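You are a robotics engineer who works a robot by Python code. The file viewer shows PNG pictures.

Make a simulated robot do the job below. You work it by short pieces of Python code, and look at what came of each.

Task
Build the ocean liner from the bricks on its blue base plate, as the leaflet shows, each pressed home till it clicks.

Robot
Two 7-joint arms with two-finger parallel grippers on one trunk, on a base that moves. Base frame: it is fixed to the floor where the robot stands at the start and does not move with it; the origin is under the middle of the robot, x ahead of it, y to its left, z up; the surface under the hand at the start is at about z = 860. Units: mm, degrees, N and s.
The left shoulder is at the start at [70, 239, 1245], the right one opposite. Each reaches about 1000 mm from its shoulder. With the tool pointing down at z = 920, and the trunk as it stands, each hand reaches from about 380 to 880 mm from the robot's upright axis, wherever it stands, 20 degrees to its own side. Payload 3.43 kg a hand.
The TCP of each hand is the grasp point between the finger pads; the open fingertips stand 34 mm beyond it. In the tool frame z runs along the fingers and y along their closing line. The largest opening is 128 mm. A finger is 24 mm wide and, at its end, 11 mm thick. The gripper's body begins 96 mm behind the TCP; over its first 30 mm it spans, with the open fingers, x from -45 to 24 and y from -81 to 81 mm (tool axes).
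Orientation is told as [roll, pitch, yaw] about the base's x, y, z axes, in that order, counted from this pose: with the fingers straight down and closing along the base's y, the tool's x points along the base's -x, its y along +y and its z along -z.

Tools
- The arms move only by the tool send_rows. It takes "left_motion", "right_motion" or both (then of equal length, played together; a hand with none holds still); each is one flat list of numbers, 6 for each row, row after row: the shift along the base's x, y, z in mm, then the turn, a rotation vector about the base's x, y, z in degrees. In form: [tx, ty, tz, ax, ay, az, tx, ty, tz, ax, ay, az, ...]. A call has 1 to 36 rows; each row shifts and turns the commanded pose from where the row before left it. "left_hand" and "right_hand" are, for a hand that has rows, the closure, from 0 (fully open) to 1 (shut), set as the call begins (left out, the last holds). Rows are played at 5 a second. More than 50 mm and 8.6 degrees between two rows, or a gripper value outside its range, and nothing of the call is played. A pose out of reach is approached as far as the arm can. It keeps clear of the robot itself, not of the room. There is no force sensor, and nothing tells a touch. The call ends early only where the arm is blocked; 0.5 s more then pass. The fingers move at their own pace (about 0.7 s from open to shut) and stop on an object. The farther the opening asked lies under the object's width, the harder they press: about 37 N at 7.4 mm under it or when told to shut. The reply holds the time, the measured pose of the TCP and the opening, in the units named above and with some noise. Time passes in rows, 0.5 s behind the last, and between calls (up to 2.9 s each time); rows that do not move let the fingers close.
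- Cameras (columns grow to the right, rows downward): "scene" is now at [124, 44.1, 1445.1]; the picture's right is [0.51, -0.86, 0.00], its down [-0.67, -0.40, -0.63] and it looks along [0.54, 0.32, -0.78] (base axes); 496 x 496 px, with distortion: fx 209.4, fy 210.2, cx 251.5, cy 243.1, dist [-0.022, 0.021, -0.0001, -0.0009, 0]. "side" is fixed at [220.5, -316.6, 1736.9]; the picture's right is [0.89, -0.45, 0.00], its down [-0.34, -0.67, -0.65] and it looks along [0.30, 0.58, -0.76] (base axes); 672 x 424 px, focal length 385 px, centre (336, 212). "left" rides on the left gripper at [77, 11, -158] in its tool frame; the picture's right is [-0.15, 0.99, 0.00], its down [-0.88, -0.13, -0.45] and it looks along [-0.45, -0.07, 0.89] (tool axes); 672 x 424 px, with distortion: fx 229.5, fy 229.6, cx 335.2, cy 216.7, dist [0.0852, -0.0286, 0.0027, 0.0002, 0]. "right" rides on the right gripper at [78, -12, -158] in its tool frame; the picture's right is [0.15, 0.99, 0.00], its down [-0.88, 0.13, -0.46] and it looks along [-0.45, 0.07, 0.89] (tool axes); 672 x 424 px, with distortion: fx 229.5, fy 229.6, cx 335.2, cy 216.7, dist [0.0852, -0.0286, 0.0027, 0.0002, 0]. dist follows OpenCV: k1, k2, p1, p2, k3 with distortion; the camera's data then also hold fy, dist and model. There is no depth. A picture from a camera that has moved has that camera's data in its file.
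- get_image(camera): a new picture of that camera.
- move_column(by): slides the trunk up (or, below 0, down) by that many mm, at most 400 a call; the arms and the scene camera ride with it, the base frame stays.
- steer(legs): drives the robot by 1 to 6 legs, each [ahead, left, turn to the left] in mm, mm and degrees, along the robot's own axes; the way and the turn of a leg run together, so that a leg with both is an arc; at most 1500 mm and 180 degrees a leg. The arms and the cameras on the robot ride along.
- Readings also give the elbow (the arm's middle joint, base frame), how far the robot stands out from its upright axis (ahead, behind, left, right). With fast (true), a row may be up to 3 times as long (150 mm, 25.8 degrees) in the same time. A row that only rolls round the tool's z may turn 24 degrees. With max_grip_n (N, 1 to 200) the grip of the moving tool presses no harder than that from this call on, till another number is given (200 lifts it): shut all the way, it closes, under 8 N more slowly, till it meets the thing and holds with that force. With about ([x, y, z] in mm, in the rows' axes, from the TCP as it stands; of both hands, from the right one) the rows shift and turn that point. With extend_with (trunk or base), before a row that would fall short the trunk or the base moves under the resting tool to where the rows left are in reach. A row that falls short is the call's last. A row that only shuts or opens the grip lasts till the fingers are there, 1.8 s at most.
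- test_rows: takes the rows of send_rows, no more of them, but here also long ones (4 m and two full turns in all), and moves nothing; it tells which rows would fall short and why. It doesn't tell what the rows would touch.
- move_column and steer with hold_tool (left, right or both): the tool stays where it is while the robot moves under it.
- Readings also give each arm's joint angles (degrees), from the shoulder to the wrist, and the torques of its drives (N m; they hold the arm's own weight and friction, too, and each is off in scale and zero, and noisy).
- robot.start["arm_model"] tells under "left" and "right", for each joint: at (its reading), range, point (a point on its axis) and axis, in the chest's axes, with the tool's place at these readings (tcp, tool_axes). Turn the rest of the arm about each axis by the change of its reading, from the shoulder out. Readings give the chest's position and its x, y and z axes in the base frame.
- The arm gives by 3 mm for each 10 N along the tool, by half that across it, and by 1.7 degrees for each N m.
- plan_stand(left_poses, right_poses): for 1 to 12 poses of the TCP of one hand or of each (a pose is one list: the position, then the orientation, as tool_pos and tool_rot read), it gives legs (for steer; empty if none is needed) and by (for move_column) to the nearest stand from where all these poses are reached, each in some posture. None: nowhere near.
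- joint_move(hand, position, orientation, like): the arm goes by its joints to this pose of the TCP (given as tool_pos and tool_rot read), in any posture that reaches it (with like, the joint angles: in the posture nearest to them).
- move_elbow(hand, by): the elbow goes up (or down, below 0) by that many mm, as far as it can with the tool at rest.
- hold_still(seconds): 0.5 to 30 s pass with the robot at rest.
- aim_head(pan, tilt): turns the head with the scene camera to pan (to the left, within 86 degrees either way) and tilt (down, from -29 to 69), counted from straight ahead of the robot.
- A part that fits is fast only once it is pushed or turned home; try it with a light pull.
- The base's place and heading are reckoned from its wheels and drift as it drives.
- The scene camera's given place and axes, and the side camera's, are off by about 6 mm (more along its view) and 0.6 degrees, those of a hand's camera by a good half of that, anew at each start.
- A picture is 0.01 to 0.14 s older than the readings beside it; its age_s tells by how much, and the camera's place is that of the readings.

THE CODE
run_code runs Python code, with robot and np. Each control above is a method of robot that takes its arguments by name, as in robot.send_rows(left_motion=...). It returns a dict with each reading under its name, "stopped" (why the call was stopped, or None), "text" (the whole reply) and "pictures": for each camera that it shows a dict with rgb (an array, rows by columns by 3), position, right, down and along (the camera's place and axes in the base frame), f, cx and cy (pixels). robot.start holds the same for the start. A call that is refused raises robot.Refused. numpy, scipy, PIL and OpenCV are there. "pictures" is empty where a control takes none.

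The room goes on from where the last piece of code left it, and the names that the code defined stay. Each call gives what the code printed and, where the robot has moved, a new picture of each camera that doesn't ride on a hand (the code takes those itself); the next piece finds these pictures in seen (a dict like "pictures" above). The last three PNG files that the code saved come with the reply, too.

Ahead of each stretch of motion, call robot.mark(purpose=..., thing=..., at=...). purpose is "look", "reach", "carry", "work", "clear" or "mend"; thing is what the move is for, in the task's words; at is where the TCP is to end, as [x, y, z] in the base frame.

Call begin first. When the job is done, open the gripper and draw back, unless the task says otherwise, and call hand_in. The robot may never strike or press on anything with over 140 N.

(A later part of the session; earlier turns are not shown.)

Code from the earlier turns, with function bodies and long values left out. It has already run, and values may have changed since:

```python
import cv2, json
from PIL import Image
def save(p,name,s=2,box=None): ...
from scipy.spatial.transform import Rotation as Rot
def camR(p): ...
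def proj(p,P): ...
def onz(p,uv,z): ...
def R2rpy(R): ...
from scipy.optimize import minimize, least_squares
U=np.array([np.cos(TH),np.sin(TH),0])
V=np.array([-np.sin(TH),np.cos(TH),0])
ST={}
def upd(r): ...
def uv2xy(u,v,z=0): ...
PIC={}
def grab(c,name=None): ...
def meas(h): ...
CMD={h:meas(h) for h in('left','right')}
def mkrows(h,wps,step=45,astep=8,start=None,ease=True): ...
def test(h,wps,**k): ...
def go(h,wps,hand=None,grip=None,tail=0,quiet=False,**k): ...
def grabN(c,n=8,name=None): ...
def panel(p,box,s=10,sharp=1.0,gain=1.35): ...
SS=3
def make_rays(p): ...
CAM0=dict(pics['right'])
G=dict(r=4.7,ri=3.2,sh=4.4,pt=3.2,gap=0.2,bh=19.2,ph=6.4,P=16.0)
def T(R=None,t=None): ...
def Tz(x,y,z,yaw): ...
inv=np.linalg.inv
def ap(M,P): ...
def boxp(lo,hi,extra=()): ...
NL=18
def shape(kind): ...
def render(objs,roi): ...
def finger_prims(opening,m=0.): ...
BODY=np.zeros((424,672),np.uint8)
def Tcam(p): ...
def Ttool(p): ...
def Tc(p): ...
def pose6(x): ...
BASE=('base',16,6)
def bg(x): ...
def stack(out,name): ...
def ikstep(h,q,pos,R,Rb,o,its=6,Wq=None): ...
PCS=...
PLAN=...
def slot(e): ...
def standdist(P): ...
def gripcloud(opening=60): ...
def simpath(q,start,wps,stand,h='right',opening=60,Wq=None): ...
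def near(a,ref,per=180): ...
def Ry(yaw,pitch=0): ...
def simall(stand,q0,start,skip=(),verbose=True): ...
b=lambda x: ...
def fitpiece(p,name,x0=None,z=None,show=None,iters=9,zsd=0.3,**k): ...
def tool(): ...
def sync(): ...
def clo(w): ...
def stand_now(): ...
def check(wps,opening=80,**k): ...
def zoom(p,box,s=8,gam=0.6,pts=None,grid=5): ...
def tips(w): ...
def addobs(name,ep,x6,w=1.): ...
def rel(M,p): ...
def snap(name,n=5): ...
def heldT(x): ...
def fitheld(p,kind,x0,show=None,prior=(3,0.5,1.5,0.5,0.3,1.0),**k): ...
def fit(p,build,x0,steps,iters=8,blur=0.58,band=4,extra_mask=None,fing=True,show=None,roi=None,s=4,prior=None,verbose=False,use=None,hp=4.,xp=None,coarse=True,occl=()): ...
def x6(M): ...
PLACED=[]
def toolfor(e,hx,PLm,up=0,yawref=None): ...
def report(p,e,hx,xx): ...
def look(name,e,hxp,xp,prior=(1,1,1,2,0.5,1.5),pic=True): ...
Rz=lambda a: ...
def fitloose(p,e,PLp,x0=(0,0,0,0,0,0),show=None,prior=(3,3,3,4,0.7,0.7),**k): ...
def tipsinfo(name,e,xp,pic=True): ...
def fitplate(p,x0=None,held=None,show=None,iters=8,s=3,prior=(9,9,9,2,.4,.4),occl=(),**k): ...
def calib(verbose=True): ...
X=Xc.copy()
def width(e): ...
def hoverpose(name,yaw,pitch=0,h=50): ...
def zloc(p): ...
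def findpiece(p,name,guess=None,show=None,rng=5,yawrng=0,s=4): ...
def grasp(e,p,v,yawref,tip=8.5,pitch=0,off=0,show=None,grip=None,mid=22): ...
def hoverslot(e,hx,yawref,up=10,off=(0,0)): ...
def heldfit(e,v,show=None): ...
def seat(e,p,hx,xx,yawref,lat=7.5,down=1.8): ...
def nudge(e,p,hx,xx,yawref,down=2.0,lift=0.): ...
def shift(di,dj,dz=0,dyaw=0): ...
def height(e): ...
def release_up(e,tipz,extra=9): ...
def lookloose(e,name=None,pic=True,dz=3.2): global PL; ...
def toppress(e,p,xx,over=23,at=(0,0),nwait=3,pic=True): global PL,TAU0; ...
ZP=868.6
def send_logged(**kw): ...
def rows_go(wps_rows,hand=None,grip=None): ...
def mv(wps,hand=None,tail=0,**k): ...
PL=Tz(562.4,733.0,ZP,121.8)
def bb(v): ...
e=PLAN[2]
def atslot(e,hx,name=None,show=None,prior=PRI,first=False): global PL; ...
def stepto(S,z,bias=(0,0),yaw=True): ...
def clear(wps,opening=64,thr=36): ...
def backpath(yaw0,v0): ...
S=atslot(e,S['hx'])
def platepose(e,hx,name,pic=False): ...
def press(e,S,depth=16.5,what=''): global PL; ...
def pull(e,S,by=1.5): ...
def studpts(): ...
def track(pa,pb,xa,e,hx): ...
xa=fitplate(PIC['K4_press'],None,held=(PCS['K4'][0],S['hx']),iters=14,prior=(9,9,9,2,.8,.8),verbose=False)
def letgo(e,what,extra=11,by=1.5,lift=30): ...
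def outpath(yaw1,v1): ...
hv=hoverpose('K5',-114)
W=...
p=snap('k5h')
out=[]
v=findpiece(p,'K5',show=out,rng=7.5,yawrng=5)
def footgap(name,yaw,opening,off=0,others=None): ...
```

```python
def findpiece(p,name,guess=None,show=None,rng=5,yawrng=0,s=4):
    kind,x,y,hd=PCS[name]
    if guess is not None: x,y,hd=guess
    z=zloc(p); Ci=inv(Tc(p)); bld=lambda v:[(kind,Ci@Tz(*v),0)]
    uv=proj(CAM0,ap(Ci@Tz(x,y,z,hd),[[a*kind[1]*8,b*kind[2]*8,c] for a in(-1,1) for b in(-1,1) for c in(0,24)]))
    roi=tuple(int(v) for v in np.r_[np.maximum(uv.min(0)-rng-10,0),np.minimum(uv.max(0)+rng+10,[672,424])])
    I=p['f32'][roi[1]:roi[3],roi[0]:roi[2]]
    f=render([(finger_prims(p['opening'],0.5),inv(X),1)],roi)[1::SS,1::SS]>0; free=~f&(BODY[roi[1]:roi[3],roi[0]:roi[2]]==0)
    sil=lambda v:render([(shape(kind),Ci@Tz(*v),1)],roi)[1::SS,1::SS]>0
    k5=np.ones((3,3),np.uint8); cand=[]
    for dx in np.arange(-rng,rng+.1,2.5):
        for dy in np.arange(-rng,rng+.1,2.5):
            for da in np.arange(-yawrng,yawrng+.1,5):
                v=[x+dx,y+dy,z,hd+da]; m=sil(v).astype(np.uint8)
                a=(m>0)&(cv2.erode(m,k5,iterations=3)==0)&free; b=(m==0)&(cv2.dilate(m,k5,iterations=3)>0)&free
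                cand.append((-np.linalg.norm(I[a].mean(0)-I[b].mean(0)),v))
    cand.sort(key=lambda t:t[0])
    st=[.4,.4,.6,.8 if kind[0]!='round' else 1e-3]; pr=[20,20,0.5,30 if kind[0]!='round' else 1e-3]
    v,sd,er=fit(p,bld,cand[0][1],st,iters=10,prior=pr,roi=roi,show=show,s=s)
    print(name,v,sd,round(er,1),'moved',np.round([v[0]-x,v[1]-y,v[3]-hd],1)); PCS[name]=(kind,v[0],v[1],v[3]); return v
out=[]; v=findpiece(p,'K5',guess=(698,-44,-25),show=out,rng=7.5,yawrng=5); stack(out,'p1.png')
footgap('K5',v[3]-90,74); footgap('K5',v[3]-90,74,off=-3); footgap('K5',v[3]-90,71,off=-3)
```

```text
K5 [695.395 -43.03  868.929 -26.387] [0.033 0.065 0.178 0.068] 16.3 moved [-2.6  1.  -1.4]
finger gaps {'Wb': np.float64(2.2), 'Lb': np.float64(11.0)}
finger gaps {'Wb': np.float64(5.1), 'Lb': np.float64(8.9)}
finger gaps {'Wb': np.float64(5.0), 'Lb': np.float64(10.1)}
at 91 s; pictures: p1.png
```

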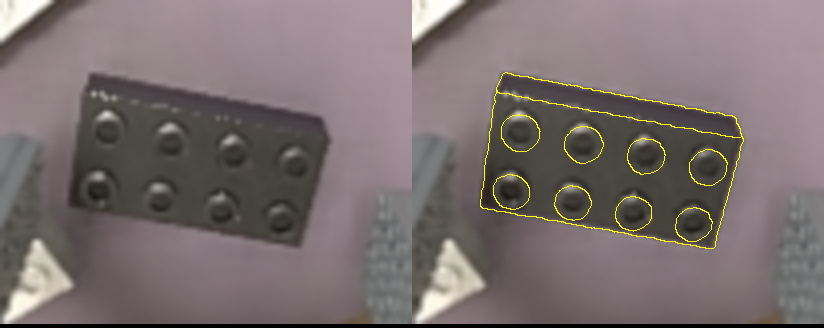

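```python
e=PLAN[3]; out=[]
hx=grasp(e,p,v,-114,tip=9,off=-3,show=out); stack(out,'p2.png')
hv=hoverslot(e,hx,-58,up=13,off=(3.5,0))
c=CMD['right']
W=[(c[0]+[0,0,38],c[1]),(uv2xy(620,-238,960),Ry(-110)),(uv2xy(560,-240,960),Ry(-105)),(uv2xy(490,-190,960),Ry(-100))]+backpath(-100,-100)+[(hv[0]+uv2xy(-50,-25,42),hv[1]),(hv[0]+[0,0,30],hv[1]),hv]
clear(W); r=check(W,opening=64)
```

```text
t 92.4 tool [698.2 -42.2 910.3] [  -0.06    0.13 -116.34] err [-0.4 -0.8 -2.9] open 74.2 tau [18.88, 0.88, 8.98, -2.8] q [  84   67 -117   53  -71   63  -60]
t 93.6 tool [698.7 -41.3 912.1] [  -0.37    0.01 -116.28] err [ 0.2  0.1 -1.1] open 62.5 tau [19.96, 0.02, 10.51, -3.27] q [  86   66 -120   53  -69   62  -61]
held [  2.768   0.332 -42.955  90.36   -0.01   -0.369] [0.094 0.057 0.246 0.074 0.02  0.02 ] 15.8
expected [  3.038  -0.1   -42.243  89.897  -0.005  -0.372]
tight: []
sim [  83.   -3. -107.   55.  -85.   73.  -42.] {'err': np.float64(0.0), 'grip': 43, 'arm': 68, 'jm': (8, 4), 'n': 28, 'elb': array([ 546.,  341., 1266.])}
28 rows: every row is in reach
at 94 s; pictures: scene, side, p2.png
```

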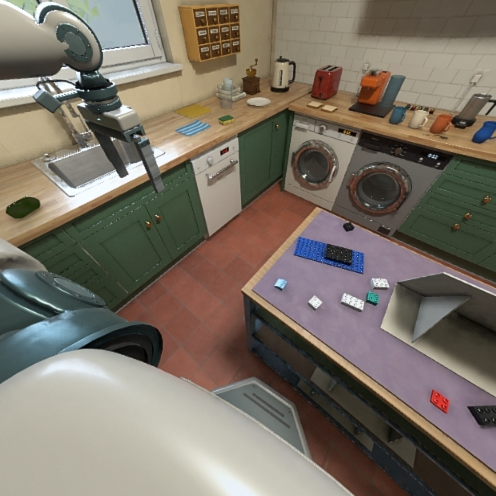

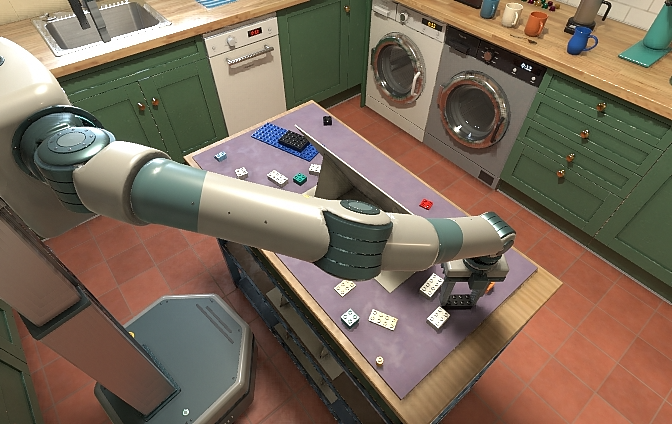

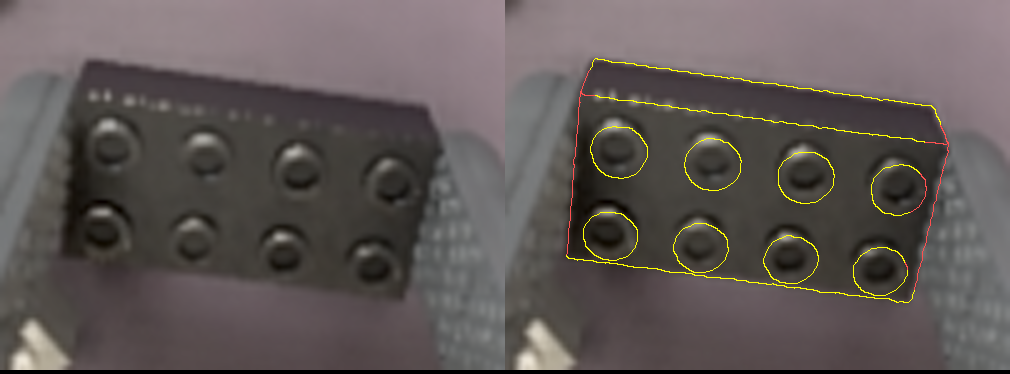

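```python
robot.mark(purpose='carry',thing='black 2x4 brick (step 3, bow side)',at=list(np.round(hv[0]-[0,0,10])))
mv(W,tail=1)
S=atslot(e,hx,first=True)
```

```text
t 100.7 tool [543.8 768.6 928.2] [ -0.55   0.13 -58.94] err [ 1.3 -0.2 -3.4] open 62.5 tau [31.25, -2.88, 11.19, -0.55] q [  82   -2 -104   55  -88   74  -42]
   elbow [ 547.  337. 1261.]
held [  2.258   0.258 -42.989  90.45   -0.009  -0.369] [0.096 0.079 0.145 0.193 0.02  0.02 ] 17.4
plate [562.381 735.311 868.174 121.432  -0.139   0.5  ] 25.3
piece against its seat: dx,dy,dz,yaw,roll,pitch [-1.44 -3.52 10.97  0.04  0.63  0.32]
   along i, j, up: [ 3.52 -1.44 10.97] yaw 0.04 tool height 53.96
at 101 s; pictures: scene, side, p1.png
```

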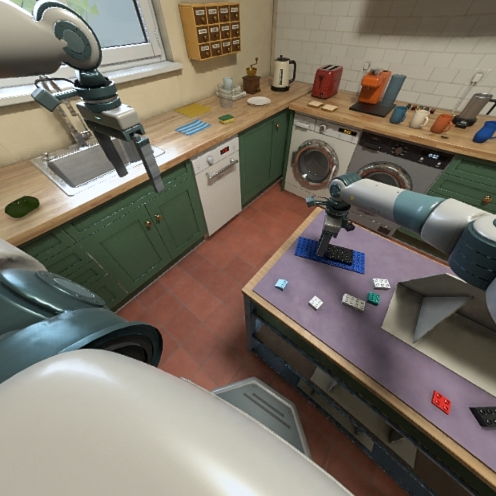

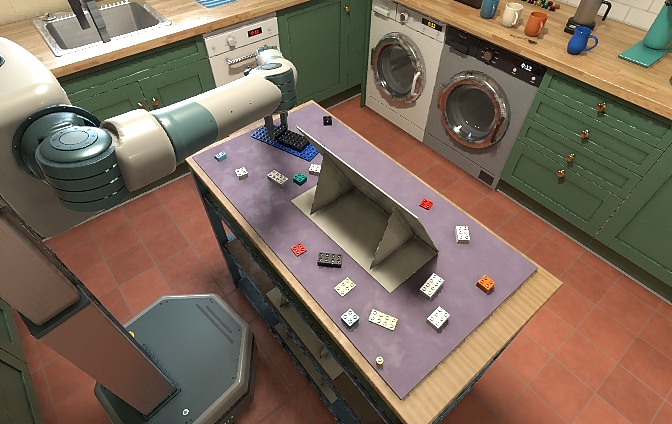

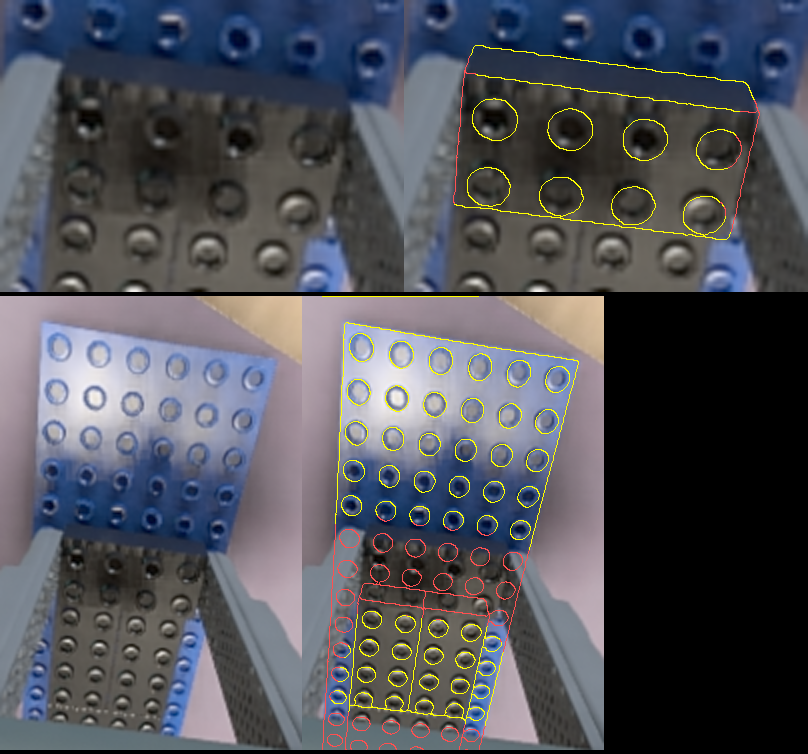

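```python
def remeasure(e,S,name=None):
    global PL
    p=snap(name or e[0]+'_low'); kind=PCS[e[0]][0]; out=[]
    x0=np.r_[x6(PL)[:4],S['xx'][4:]]
    xx=fitplate(p,x0,held=(kind,S['hx']),show=out,iters=9,s=2); PL=Tz(xx[0],xx[1],ZP,xx[3]); stack(out,'p1.png')
    D=inv(pose6(xx))@Ttool(p)@heldT(S['hx']); d=D[:3,3]-slot(e)[:3,3]; yaw=(x6(D)[3]+45)%90-45
    if kind[0]=='round': yaw=0
    tz=(inv(pose6(xx)@slot(e))@Ttool(p))[2,3]
    print('   along i, j, up:',np.round(d,2),'yaw',round(yaw,2),'tool height',round(tz,2))
    return dict(S,p=p,xx=xx,d=d,yaw=yaw,tz=tz)
def debias(e,S,b=-0.42):
    S=dict(S); h=S['hx'].copy(); h[0]+=b; S['hx']=h
    S['d']=(inv(pose6(S['xx']))@Ttool(S['p'])@heldT(h))[:3,3]-slot(e)[:3,3]; return S
def approach(e,S):
    d=S['d']; stepto(S,6.6,bias=(d[0]*0.18,d[1]*0.18)); S=remeasure(e,S)
    stepto(S,2.0); S=remeasure(e,S,e[0]+'_rest'); return S
S=debias(e,S); S=approach(e,S)
```

```text
t 101.5 tool [544.  764.3 925.4] [ -0.61   0.05 -58.99] err [ 0.7 -1.1 -1.9] open 62.5 tau [31.44, -2.61, 12.4, 0.14] q [  82   -2 -105   56  -88   74  -42]
plate [562.001 734.797 868.777 121.368  -0.078   0.474] 24.3
   along i, j, up: [0.41 0.21 7.53] yaw 0.05 tool height 50.52
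t 102.3 tool [543.5 764.6 922. ] [ -0.54   0.08 -58.92] err [-0.2 -0.5  0.2] open 62.5 tau [30.11, -3.79, 10.34, -0.34] q [  82   -2 -105   56  -88   74  -42]
plate [561.056 735.19  869.455 121.464  -0.228   0.334] 26.2
   along i, j, up: [ 0.21 -0.28  3.34] yaw 0.02 tool height 46.32
at 102 s; pictures: scene, side, p1.png
```

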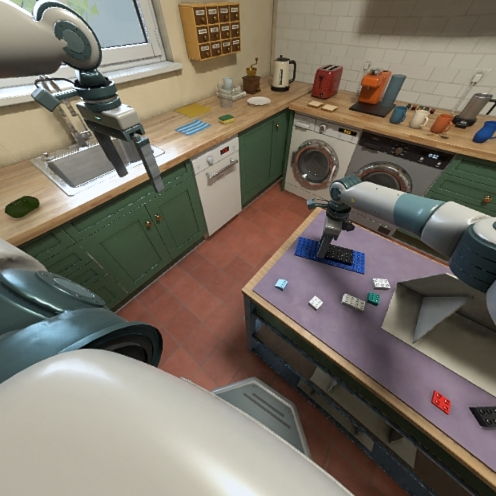

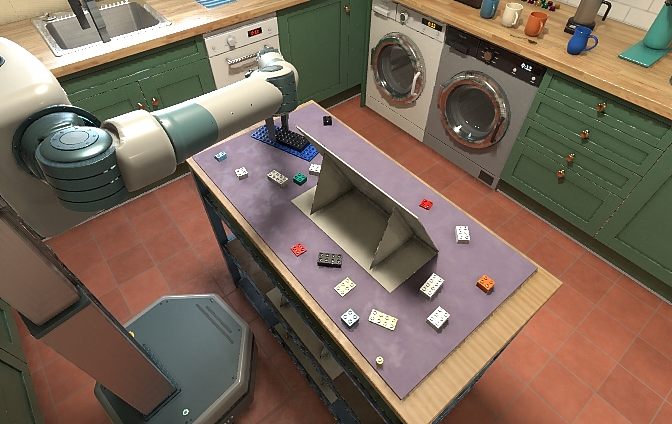

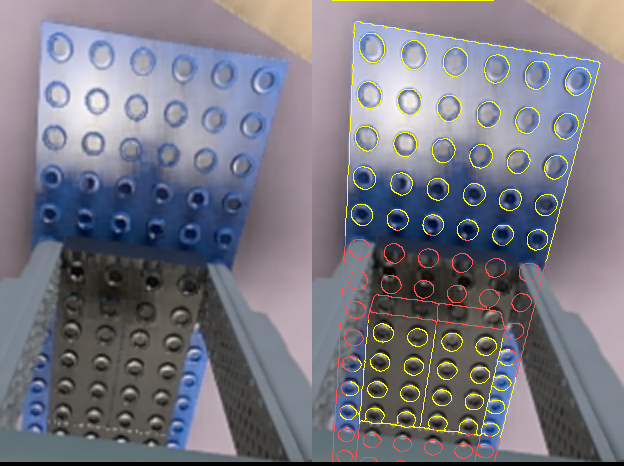

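```python
def slip(pa,pb,e,hx):
    k=PCS[e[0]][0]; P_=[[(a+.5-k[1]/2)*16,(b+.5-k[2]/2)*16,height(e)+2.5] for a in range(k[1]) for b in range(k[2]) if not(k[0]=='slope' and a>0)]
    uv=proj(CAM0,ap(inv(X)@heldT(hx),P_)).astype(np.float32).reshape(-1,1,2)
    def g(p):
        a=p['f32'].mean(2); a=a-cv2.GaussianBlur(a,(0,0),3); return np.clip(a*3+128,0,255).astype(np.uint8)
    u1,st,_=cv2.calcOpticalFlowPyrLK(g(pa),g(pb),uv,None,winSize=(13,13),maxLevel=0,criteria=(3,50,0.001))
    m=np.median((u1-uv).reshape(-1,2),0); print('   piece moved in the picture by',np.round(m,2),'px (1 mm of slip is 0.45 px down)'); return m
def press(e,S,depth=18.5,what=''):
    P_=CMD['right'][0]; robot.mark(purpose='work',thing='press the '+what+' home',at=list(np.round(P_-[0,0,2])))
    n=int(np.ceil(depth/6.3)); S['rest']=CMD['right']; S['depth']=depth
    rows_go([shift(0,0,-depth*(k+1)/n) for k in range(n)])
    p=snap(e[0]+'_press'); m=track(S['p'],p,S['xx'],e,S['hx']); sl=slip(S['p'],p,e,S['hx']); S['pp']=p; S['drop']=-m[2]; S['sl']=sl
    print('>>> dropped',round(-m[2],2),'now',np.round(S['d']+m[:3],2),'force about',round((S['p']['tau'][0]-p['tau'][0])/0.62+3))
    b_=(265,150,415,250); Image.fromarray(np.concatenate([zoom(S['p'],b_,4,grid=0),zoom(p,b_,4,grid=0)],1)).save('p1.png')
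    return -m[2]
def pull(e,S,by=1.5):
    c=CMD['right']; top=S['rest'][0][2]-2.0+by+1.2-c[0][2]
    rows_go([shift(0,0,top*0.5),shift(0,0,top-1.5),shift(0,0,top)])
    p=snap(e[0]+'_pull'); m=track(S['p'],p,S['xx'],e,S['hx']); slip(S['pp'],p,e,S['hx'])
    print('>>> pull: hand rose by',round(Ttool(p)[2,3]-Ttool(S['pp'])[2,3],1),'and against the plate by',round(m[2]+S['drop'],2)); return m[2]+S['drop']
dr=press(e,S,what='black 2x4 brick (step 3, bow side)')
if dr>3.2 and abs(S['sl'][1])<0.3: pull(e,S)
```

```text
t 103.3 tool [545.  765.  918.3] [ -0.3    0.   -58.88] err [ 1.4 -0.2 15.1] open 62.5 tau [13.0, -4.3, -0.48, 0.2] q [  81   -2 -105   54  -88   73  -43]
   track n 44 move [ 0.04 -0.01 -3.68 -0.23 -0.12  0.06] rms px 0.15
   piece moved in the picture by [-0.02  0.08] px (1 mm of slip is 0.45 px down)
>>> dropped 3.68 now [ 0.25 -0.28 -0.35] force about 31
t 104.3 tool [544.1 765.3 921.1] [ -0.65   0.23 -58.92] err [ 0.4  0.1 -1.4] open 62.5 tau [32.85, -2.88, 12.14, -0.63] q [  82   -2 -105   55  -88   74  -42]
   track n 44 move [ 0.04 -0.   -3.66 -0.18 -0.1   0.07] rms px 0.17
   piece moved in the picture by [ 0.   -0.03] px (1 mm of slip is 0.45 px down)
>>> pull: hand rose by 2.7 and against the plate by 0.02
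at 104 s; pictures: scene, side, p1.png
```

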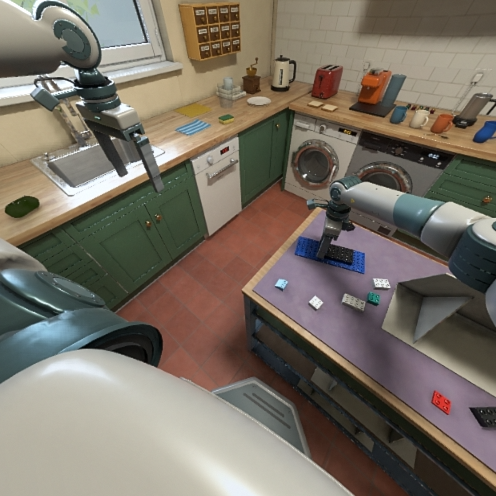

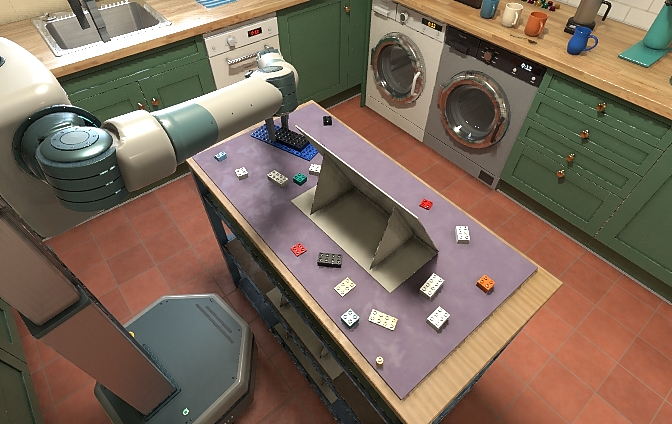

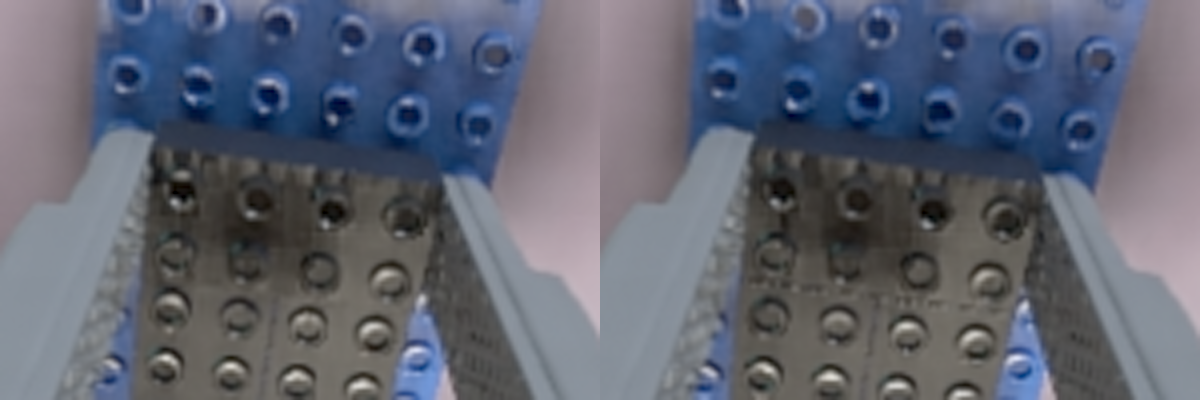

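```python
letgo(e,'black 2x4 brick (step 3, bow side)',lift=36)
robot.mark(purpose='reach',thing='black 2x4 brick (step 4)',at=[470,211,912])
hv=hoverpose('K3',-34)
W=[(CMD['right'][0]+uv2xy(-50,-25,12),Ry(-59)),(uv2xy(520,480,972),Ry(-56)),(uv2xy(472,360,964),Ry(-50)),(uv2xy(472,200,960),Ry(-42)),hv]
clear(W,46); r=check(W,46)
if 'every row' in r['text']:
    mv(W,hand=clo(46),tail=1)
    p=snap('k3h'); save(p,'right.png',1.5); out=[]
    v=findpiece(p,'K3',show=out,rng=7.5,yawrng=5); findpiece(p,'Ra',show=out,rng=7.5,yawrng=5); stack(out,'p1.png'); footgap('K3',v[3],46)
```

```text
t 104.9 tool [544.  766.6 917.7] [ -0.69  -0.03 -59.04] err [ 0.4  1.5 -2.4] open 62.5 tau [32.18, -2.62, 11.92, 0.83] q [  81   -2 -105   55  -88   73  -42]
t 106.3 tool [545.2 765.5 955.3] [ -0.68   0.03 -58.92] err [ 1.6  0.3 -0.7] open 74.1 tau [31.58, -3.04, 12.18, 0.08] q [  84   -1 -104   58  -87   76  -41]
tight: [(501, 113, 955, -35, 27, [-45.0, 65.0, -160.0]), (506, 95, 954, -34, 23, [-45.0, 65.0, -160.0])]
sim [ 100.   76. -126.  125. -104.   68.  -74.] {'err': np.float64(0.0), 'grip': 23, 'arm': 62, 'jm': (8, 4), 'n': 16, 'elb': array([ 320., -152., 1325.])}
16 rows: every row is in reach
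t 110.7 tool [469.7 210.2 952.1] [ -0.     0.08 -34.11] err [-0.3 -0.8 -1.6] open 46.4 tau [14.37, -5.43, 11.7, 2.22] q [  96   76 -122  125 -104   68  -74]
   elbow [ 316. -157. 1323.]
K3 [470.35  208.542 868.896 -34.09 ] [0.083 0.053 0.253 0.127] 17.2 moved [ 0.4 -2.5 -0.1]
Ra [410.538 282.05  869.15   10.195] [0.026 0.04  0.211 0.078] 19.5 moved [7.5 0.  7.2]
finger gaps {}
at 111 s; pictures: scene, side, right.png, p1.png
```

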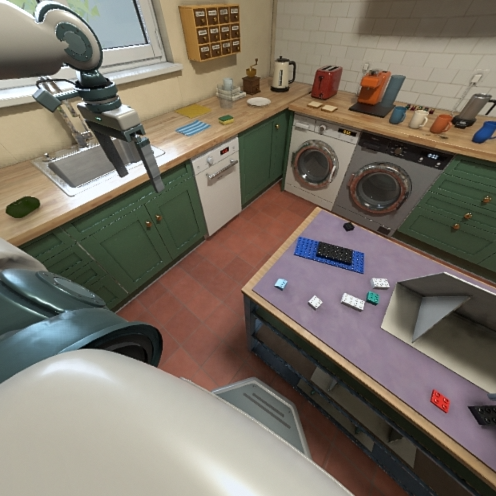

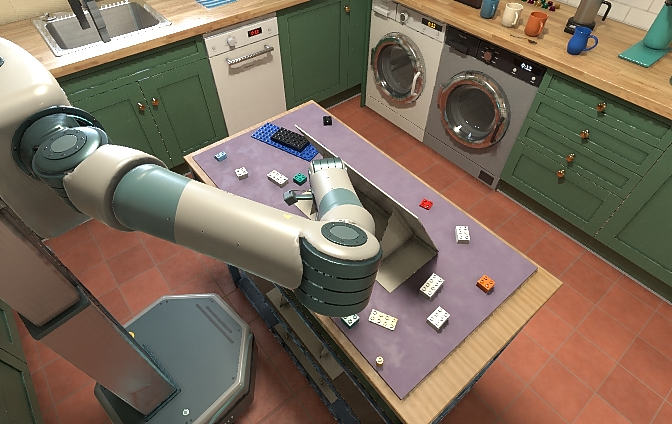

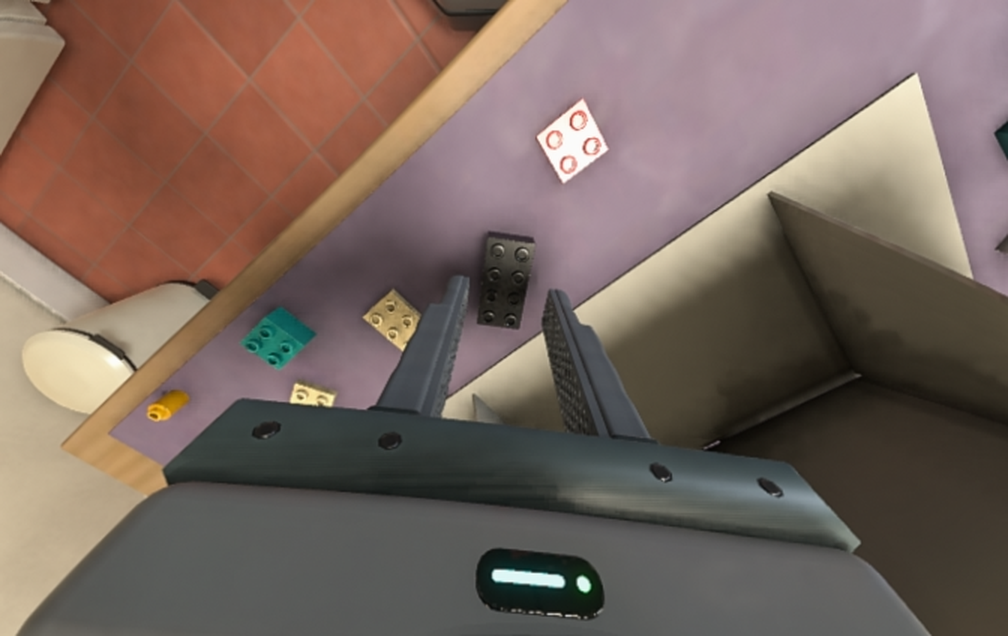

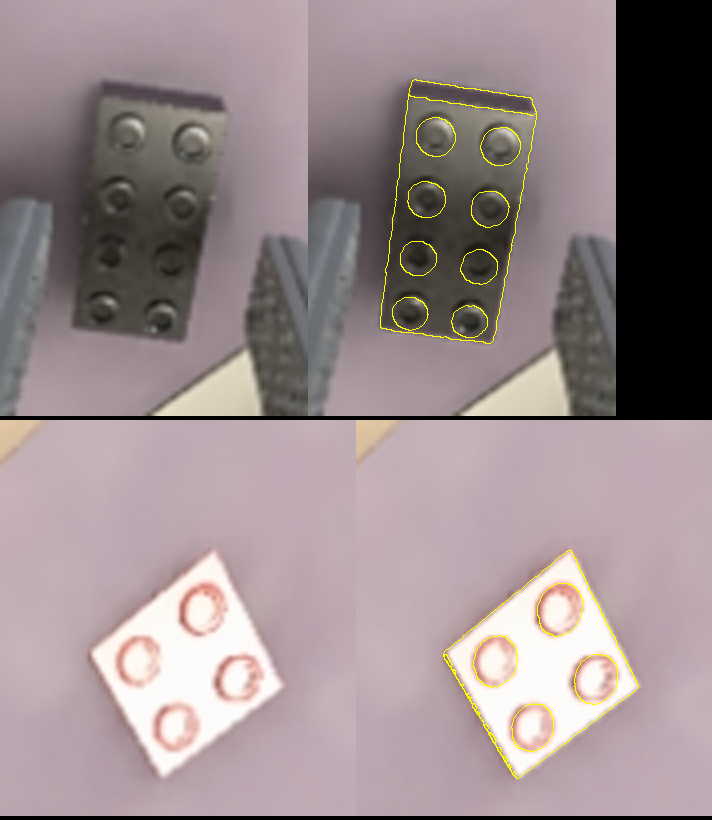

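```python
e=PLAN[4]; out=[]
hx=grasp(e,p,v,-34,tip=9,show=out); stack(out,'p2.png')
hv=hoverslot(e,hx,-58,up=14,off=(3.5,-1.5))
robot.mark(purpose='carry',thing='black 2x4 brick (step 4, bow)',at=list(np.round(hv[0]-[0,0,11])))
c=CMD['right']
W=[(c[0]+uv2xy(-3,3,38),c[1]),(uv2xy(472,200,960),Ry(-42)),(uv2xy(472,360,964),Ry(-50)),(uv2xy(520,490,972),Ry(-55)),(hv[0]+uv2xy(-45,-30,42),hv[1]),(hv[0]+[0,0,30],hv[1]),hv]
clear(W,32); r=check(W,opening=32)
if 'every row' in r['text']:
    mv(W,tail=1)
    S=atslot(e,hx,first=True)
```

```text
t 111.9 tool [470.7 210.1 913.4] [ -0.03   0.14 -34.06] err [ 0.1  0.8 -0.1] open 46.4 tau [15.64, -3.51, 11.6, 1.25] q [  92   74 -125  122 -108   62  -72]
t 112.4 tool [471.  210.1 913. ] [ -0.05   0.13 -34.04] err [ 0.4  0.7 -0.5] open 30.6 tau [14.5, -3.42, 10.89, 0.9] q [  92   74 -125  122 -108   62  -72]
held [  0.843   0.133 -42.993  -0.059   0.045  -0.133] [0.089 0.054 0.204 0.109 0.02  0.02 ] 18.7
expected [  0.442  -0.1   -42.405  -0.047   0.047  -0.133]
tight: [(505, 95, 937, -34, 33, [-45.0, 65.0, -160.0]), (496, 122, 954, -36, 32, [-45.0, 65.0, -160.0])]
sim [  81.   -8. -104.   49.  -88.   75.  -42.] {'err': np.float64(0.0), 'grip': 32, 'arm': 47, 'jm': (9, 4), 'n': 18, 'elb': array([ 532.,  380., 1255.])}
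18 rows: every row is in reach
t 117.5 tool [520.2 808.4 931.9] [ -0.21   0.18 -58.47] err [ 1.4  0.1 -0.8] open 30.6 tau [31.61, -3.38, 11.01, 1.11] q [  80   -8 -102   50  -90   76  -42]
   elbow [ 529.  375. 1254.]
held [  0.8     0.124 -43.009  -0.267   0.045  -0.133] [0.102 0.075 0.145 0.191 0.02  0.02 ] 25.2
plate [561.46  736.063 869.023 121.391   0.048  -0.664] 20.8
piece against its seat: dx,dy,dz,yaw,roll,pitch [ 2.81 -2.38 12.53 -0.02 -0.12 -0.62]
   along i, j, up: [ 2.81 -2.38 12.53] yaw -0.02 tool height 55.52
at 118 s; pictures: scene, side, p2.png, p1.png
```

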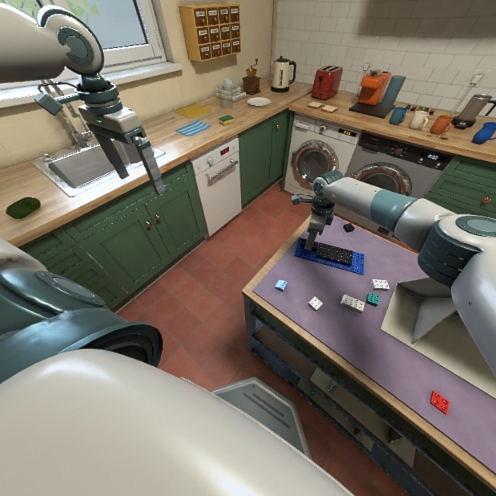

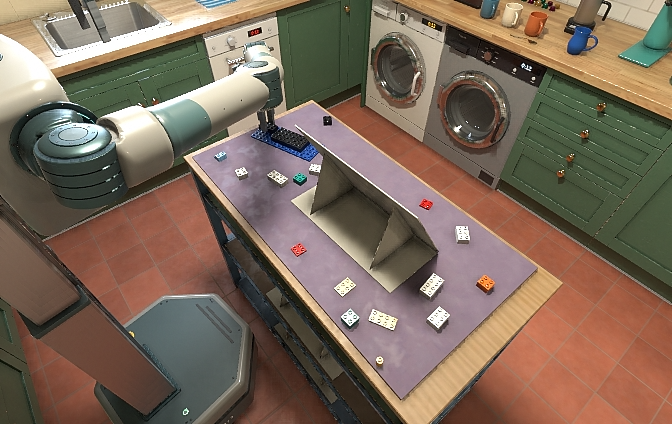

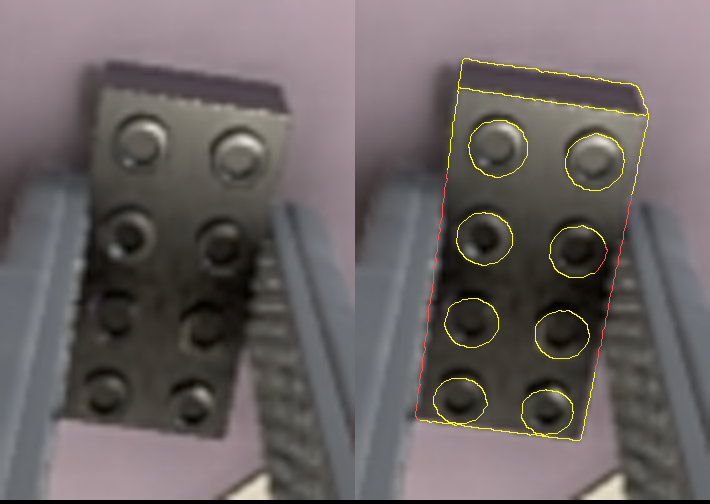

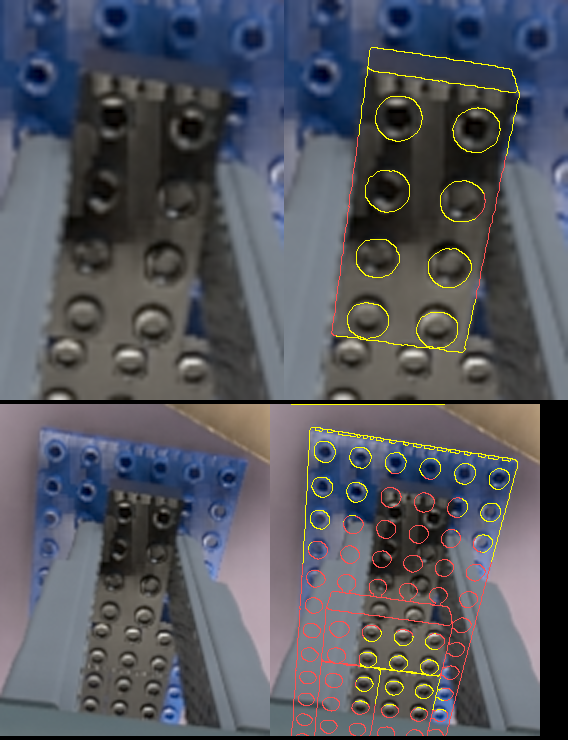

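```python
def debias(e,S,b=-0.25):
    S=dict(S); h=S['hx'].copy(); h[0]+=b; h[1]=0.03; S['hx']=h
    S['d']=(inv(pose6(S['xx']))@Ttool(S['p'])@heldT(h))[:3,3]-slot(e)[:3,3]; return S
def remeasure(e,S,name=None):
    global PL
    p=snap(name or e[0]+'_low'); kind=PCS[e[0]][0]; out=[]
    x0=np.r_[x6(PL)[:4],0,-0.1]
    xx=fitplate(p,x0,held=(kind,S['hx']),show=out,iters=9,s=2,prior=(9,9,9,2,.08,.08)); PL=Tz(xx[0],xx[1],ZP,xx[3]); stack(out,'p1.png')
    D=inv(pose6(xx))@Ttool(p)@heldT(S['hx']); d=D[:3,3]-slot(e)[:3,3]; yaw=(x6(D)[3]+45)%90-45
    if kind[0]=='round': yaw=0
    tz=(inv(pose6(xx)@slot(e))@Ttool(p))[2,3]
    print('   along i, j, up:',np.round(d,2),'yaw',round(yaw,2),'tool height',round(tz,2))
    return dict(S,p=p,xx=xx,d=d,yaw=yaw,tz=tz)
def finish(e,S,what,depth=18.5,tol=0.65,dopull=True):
    if np.abs(S['d'][:2]).max()>tol or abs(S['yaw'])>0.9 or S['d'][2]>4.4: print('not centred: no press'); return False
    dr=press(e,S,depth=depth,what=what)
    if dr>3.2 and abs(S['sl'][1])<0.3: return abs(pull(e,S))<0.3 if dopull else True
    return False
S=debias(e,S); S=approach(e,S)
ok=finish(e,S,'black 2x4 brick (step 4, bow)'); print(ok)
```

```text
t 118.5 tool [520.5 805.6 926.8] [ -0.21   0.21 -58.48] err [2.  0.4 0. ] open 30.6 tau [31.15, -2.77, 10.87, 0.2] q [  80   -7 -102   51  -91   75  -42]
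plate [561.924 736.629 870.081 121.293  -0.007  -0.026] 22.2
   along i, j, up: [ 0.01 -0.31  7.26] yaw 0.07 tool height 50.26
t 119.2 tool [519.8 803.9 922.4] [ -0.17   0.09 -58.39] err [ 1.5 -1.1  0.9] open 30.6 tau [29.24, -4.0, 8.06, 0.63] q [  80   -7 -102   50  -91   75  -42]
plate [561.615 735.964 868.808 121.238  -0.013  -0.014] 22.6
   along i, j, up: [-0.68  0.62  4.21] yaw 0.21 tool height 47.21
not centred: no press
False
at 119 s; pictures: scene, side, p1.png
```

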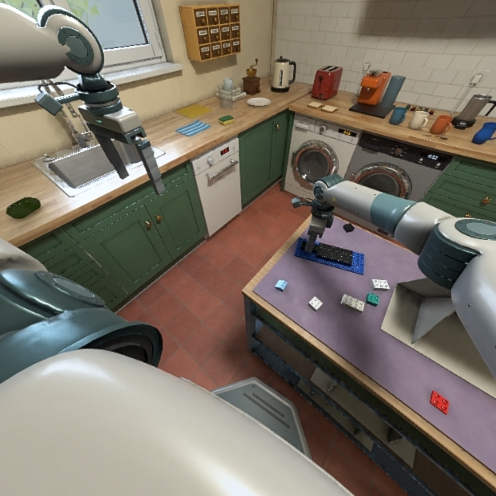

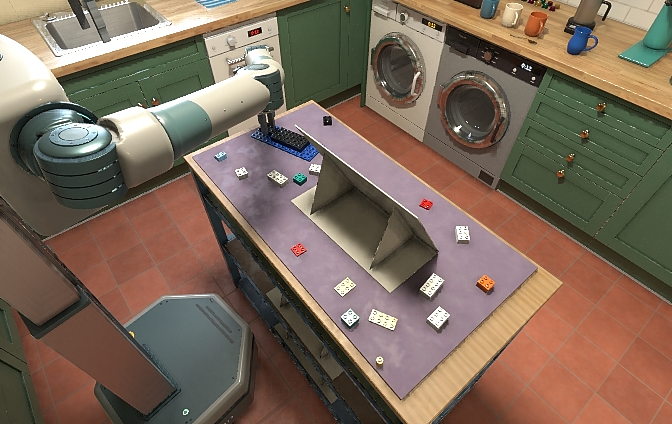

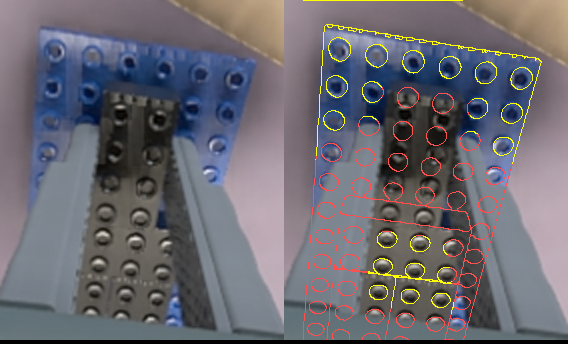

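```python
track(PIC['K3_low'],S['p'],x6(Tc(PIC['K3_low'])@inv(Tc(PIC['K3_low']))@pose6([561.924,736.629,870.081,121.293,0,-0.03])),e,S['hx'])
def press(e,S,depth=18.5,what='',lean=1.0):
    P_=CMD['right'][0]; robot.mark(purpose='work',thing='press the '+what+' home',at=list(np.round(P_-[0,0,2])))
    n=int(np.ceil(depth/6.3)); S['rest']=CMD['right']; S['depth']=depth; d=S['d']*lean
    rows_go([shift(-d[0],-d[1],-depth*(k+1)/n) for k in range(n)])
    p=snap(e[0]+'_press'); m=track(S['p'],p,S['xx'],e,S['hx']); sl=slip(S['p'],p,e,S['hx']); S['pp']=p; S['drop']=-m[2]; S['sl']=sl
    print('>>> dropped',round(-m[2],2),'now',np.round(S['d']+m[:3],2),'force about',round((S['p']['tau'][0]-p['tau'][0])/0.62+3))
    b_=(265,150,415,250); Image.fromarray(np.concatenate([zoom(S['p'],b_,4,grid=0),zoom(p,b_,4,grid=0)],1)).save('p1.png')
    return -m[2]
ok=finish(e,S,'black 2x4 brick (step 4, bow)',tol=0.8); print(ok)
```

```text
track n 13 move [-0.35  0.75 -3.47  1.06 -0.18 -0.31] rms px 0.37
t 120.0 tool [519.6 803.5 917. ] [ -0.03   0.22 -58.54] err [ 1.1 -2.4 14. ] open 30.6 tau [11.83, -4.1, -0.37, 0.2] q [  79   -8 -102   48  -91   74  -43]
   track n 16 move [-0.01 -0.62 -4.7  -0.25  0.   -0.02] rms px 0.2
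   piece moved in the picture by [-0.1   0.25] px (1 mm of slip is 0.45 px down)
>>> dropped 4.7 now [-0.69  0.01 -0.49] force about 31
t 121.1 tool [519.3 805.1 920.5] [ -0.28   0.44 -58.51] err [ 0.9 -0.8 -1.7] open 30.6 tau [31.57, -5.14, 11.19, 0.47] q [  79   -7 -102   50  -91   75  -42]
   track n 16 move [-0.1  -0.67 -4.87 -0.23  0.11 -0.04] rms px 0.19
   piece moved in the picture by [-0.   -0.02] px (1 mm of slip is 0.45 px down)
>>> pull: hand rose by 3.6 and against the plate by -0.17
True
at 121 s; pictures: scene, side, p1.png
```

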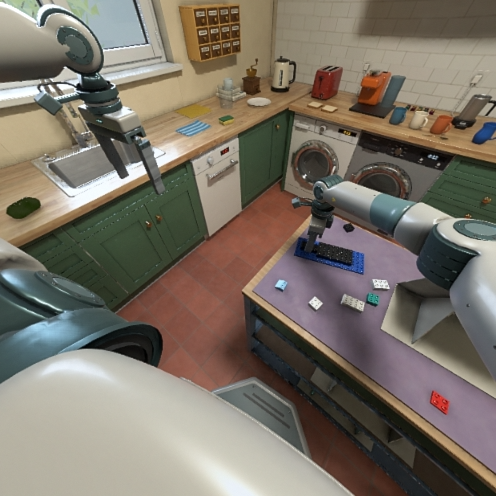

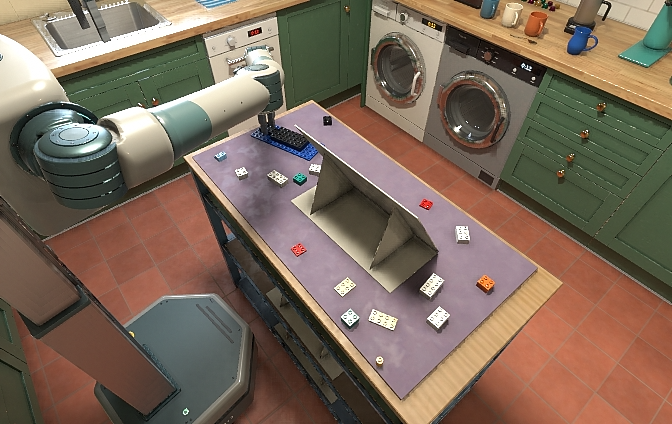

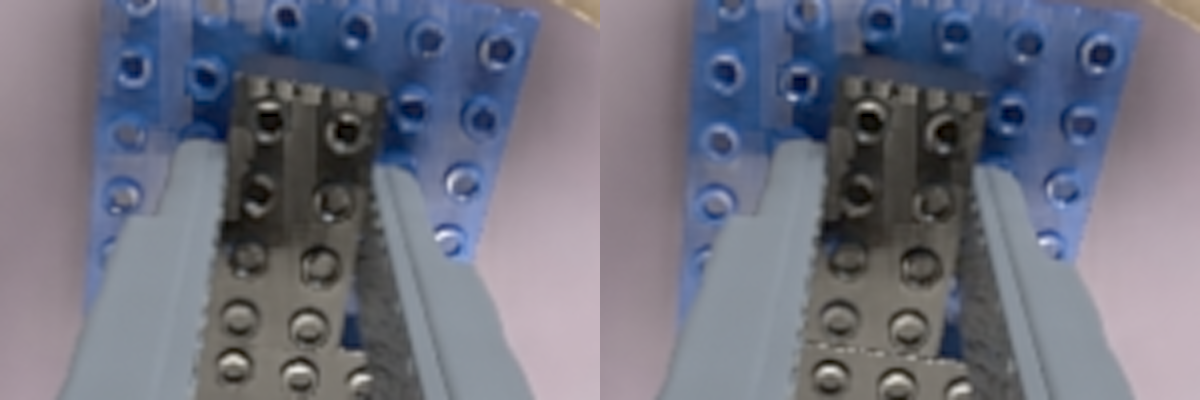

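```python
letgo(e,'black 2x4 brick (step 4, bow)',extra=14,lift=45)
out=[]; q=PIC['K4_hover']; c=onz(q,[(768/1.5,316/1.5)],880)[0]; print(c)
v=findpiece(q,'K6',guess=(c[0],c[1],-28),show=out,rng=5,yawrng=10); stack(out,'p1.png'); print(v[:2]@U[:2],v[:2]@V[:2])
def legto(u,v_,hd):
    x,y,h=ST['robot x, y, heading']; t=uv2xy(u,v_)[:2]-[x,y]; th=np.radians(hd-h); m=np.radians((hd+h)/2)
    k=1 if abs(th)<1e-6 else (th/2)/np.sin(th/2)
    return [float(k*(t[0]*np.cos(m)+t[1]*np.sin(m))),float(k*(-t[0]*np.sin(m)+t[1]*np.cos(m))),float(hd-h)]
standB=(35,560,45,1322); print(legto(*standB[:3]))
Rb_=Rz(standB[2]); q0,e1,e2=ikstep('right',ST['right_joint angles'],*CMD['right'],Rb_,uv2xy(standB[0],standB[1],standB[3]),30); print(np.round(q0),e1)
yk=near(v[3],-58,90); hv=hoverpose('K6',yk)
q1,end,i=simpath(q0,CMD['right'],[hv,(hv[0]-[0,0,42],hv[1])],standB); print(yk,np.round(q1),i)
M=PL@slot(PLAN[5]); q2,end,i=simpath(q1,end,[hv,(M[:3,3]+[0,0,90],Ry(-58)),(M[:3,3]+[0,0,43],Ry(-58))],standB); print(np.round(q2),i)
```

```text
t 121.8 tool [519.9 805.6 919.1] [ -0.29   0.37 -58.45] err [ 1.5 -0.3 -0.7] open 30.6 tau [32.0, -4.04, 10.91, 0.08] q [  79   -7 -102   50  -91   74  -42]
t 123.2 tool [519.4 806.2 963.3] [ -0.19   0.34 -58.37] err [ 1.   0.3 -1.5] open 45.4 tau [30.72, -3.22, 12.37, 1.13] q [  83   -6 -101   54  -89   77  -40]
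[730.695 773.631 880.   ]
K6 [740.264 773.211 867.253 -23.105] [0.123 0.027 0.125 0.098] 15.3 moved [ 9.6 -0.4  4.9]
901.3221143639402 577.4636112982312
[36.80640726310162, 92.90784024193349, 23.8]
[  89.   41. -108.   96.  -92.   71.  -21.] 3.4576501834057014e-13
-23.104895752104035 [  81.   35. -104.   46.  -82.   71. -102.] {'err': np.float64(0.0), 'grip': 216, 'arm': 71, 'jm': (39, 3), 'n': 7, 'elb': array([ 642.,  389., 1255.])}
[  86.   59. -112.   96.  -95.   66.  -39.] {'err': np.float64(0.0), 'grip': 82, 'arm': 71, 'jm': (35, 3), 'n': 8, 'elb': array([ 611.,  217., 1294.])}
at 123 s; pictures: scene, side, p1.png
```

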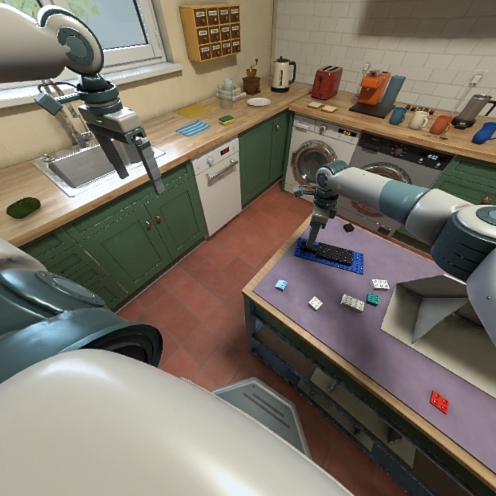

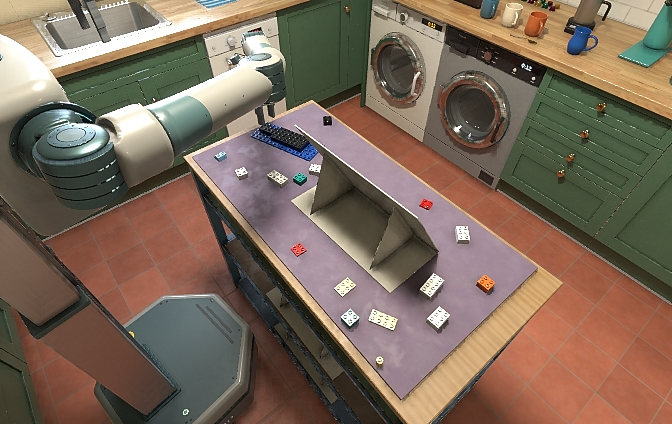

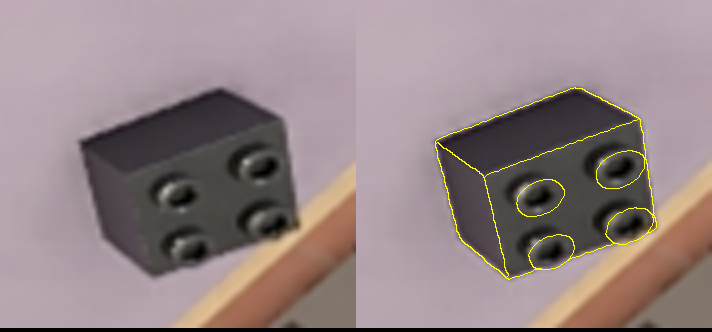

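```python
robot.mark(purpose='reach',thing='black 2x2 brick (step 4)',at=[740,773,912])
def drive(u,v_,hd,hold='right'):
    kw=dict(legs=[legto(u,v_,hd)])
    if hold: kw['hold_tool']=hold
    r=upd(robot.steer(**kw)); print(r['stopped'],r['time_s'],r['robot x, y, heading'],'tool',tool()[0],r['right_tool_pos'],R2rpy(tool()[1]),'q',r['right_joint angles'],'elbow',r['right_elbow'],'chest',r['chest position'])
    p_,R_=tool(); CMD['right']=((p_+meas('right')[0])/2+[0,0,1.0],R_); return r
r=drive(35,560,45)
W=[hv]; r=check(W,46)
if 'every row' in r['text']:
    mv(W,tail=1)
    p=snap('k6h'); save(p,'right.png',1.5); out=[]
    v=findpiece(p,'K6',show=out,rng=10,yawrng=5); stack(out,'p1.png')
```

```text
None 127.2 [-101.3, 557.0, 44.9] tool [517.687 806.568 964.677] [517.3, 807.5, 963.6] [  0.055   0.173 -58.482] q [85.9, 42.8, -104.4, 97.9, -95.7, 73.1, -20.4] elbow [547.0, 481.1, 1301.4] chest [-96.1, 558.9, 1332.9]
sim [  83.   38. -101.   52.  -85.   74.  -98.] {'err': np.float64(0.0), 'grip': 217, 'arm': 91, 'jm': (41, 6), 'n': 7, 'elb': array([ 649.,  371., 1279.])}
7 rows: every row is in reach
t 129.9 tool [740.5 773.3 952.3] [  0.16   0.05 -23.33] err [ 0.3  0.1 -1.4] open 45.4 tau [30.8, 1.8, 10.99, 0.21] q [  82   39 -100   52  -86   74  -98]
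   elbow [ 645.  365. 1277.]
K6 [738.484 771.267 869.5   -23.251] [0.138 0.06  0.354 0.226] 11.7 moved [-1.8 -1.9 -0.1]
at 130 s; pictures: scene, side, right.png, p1.png
```

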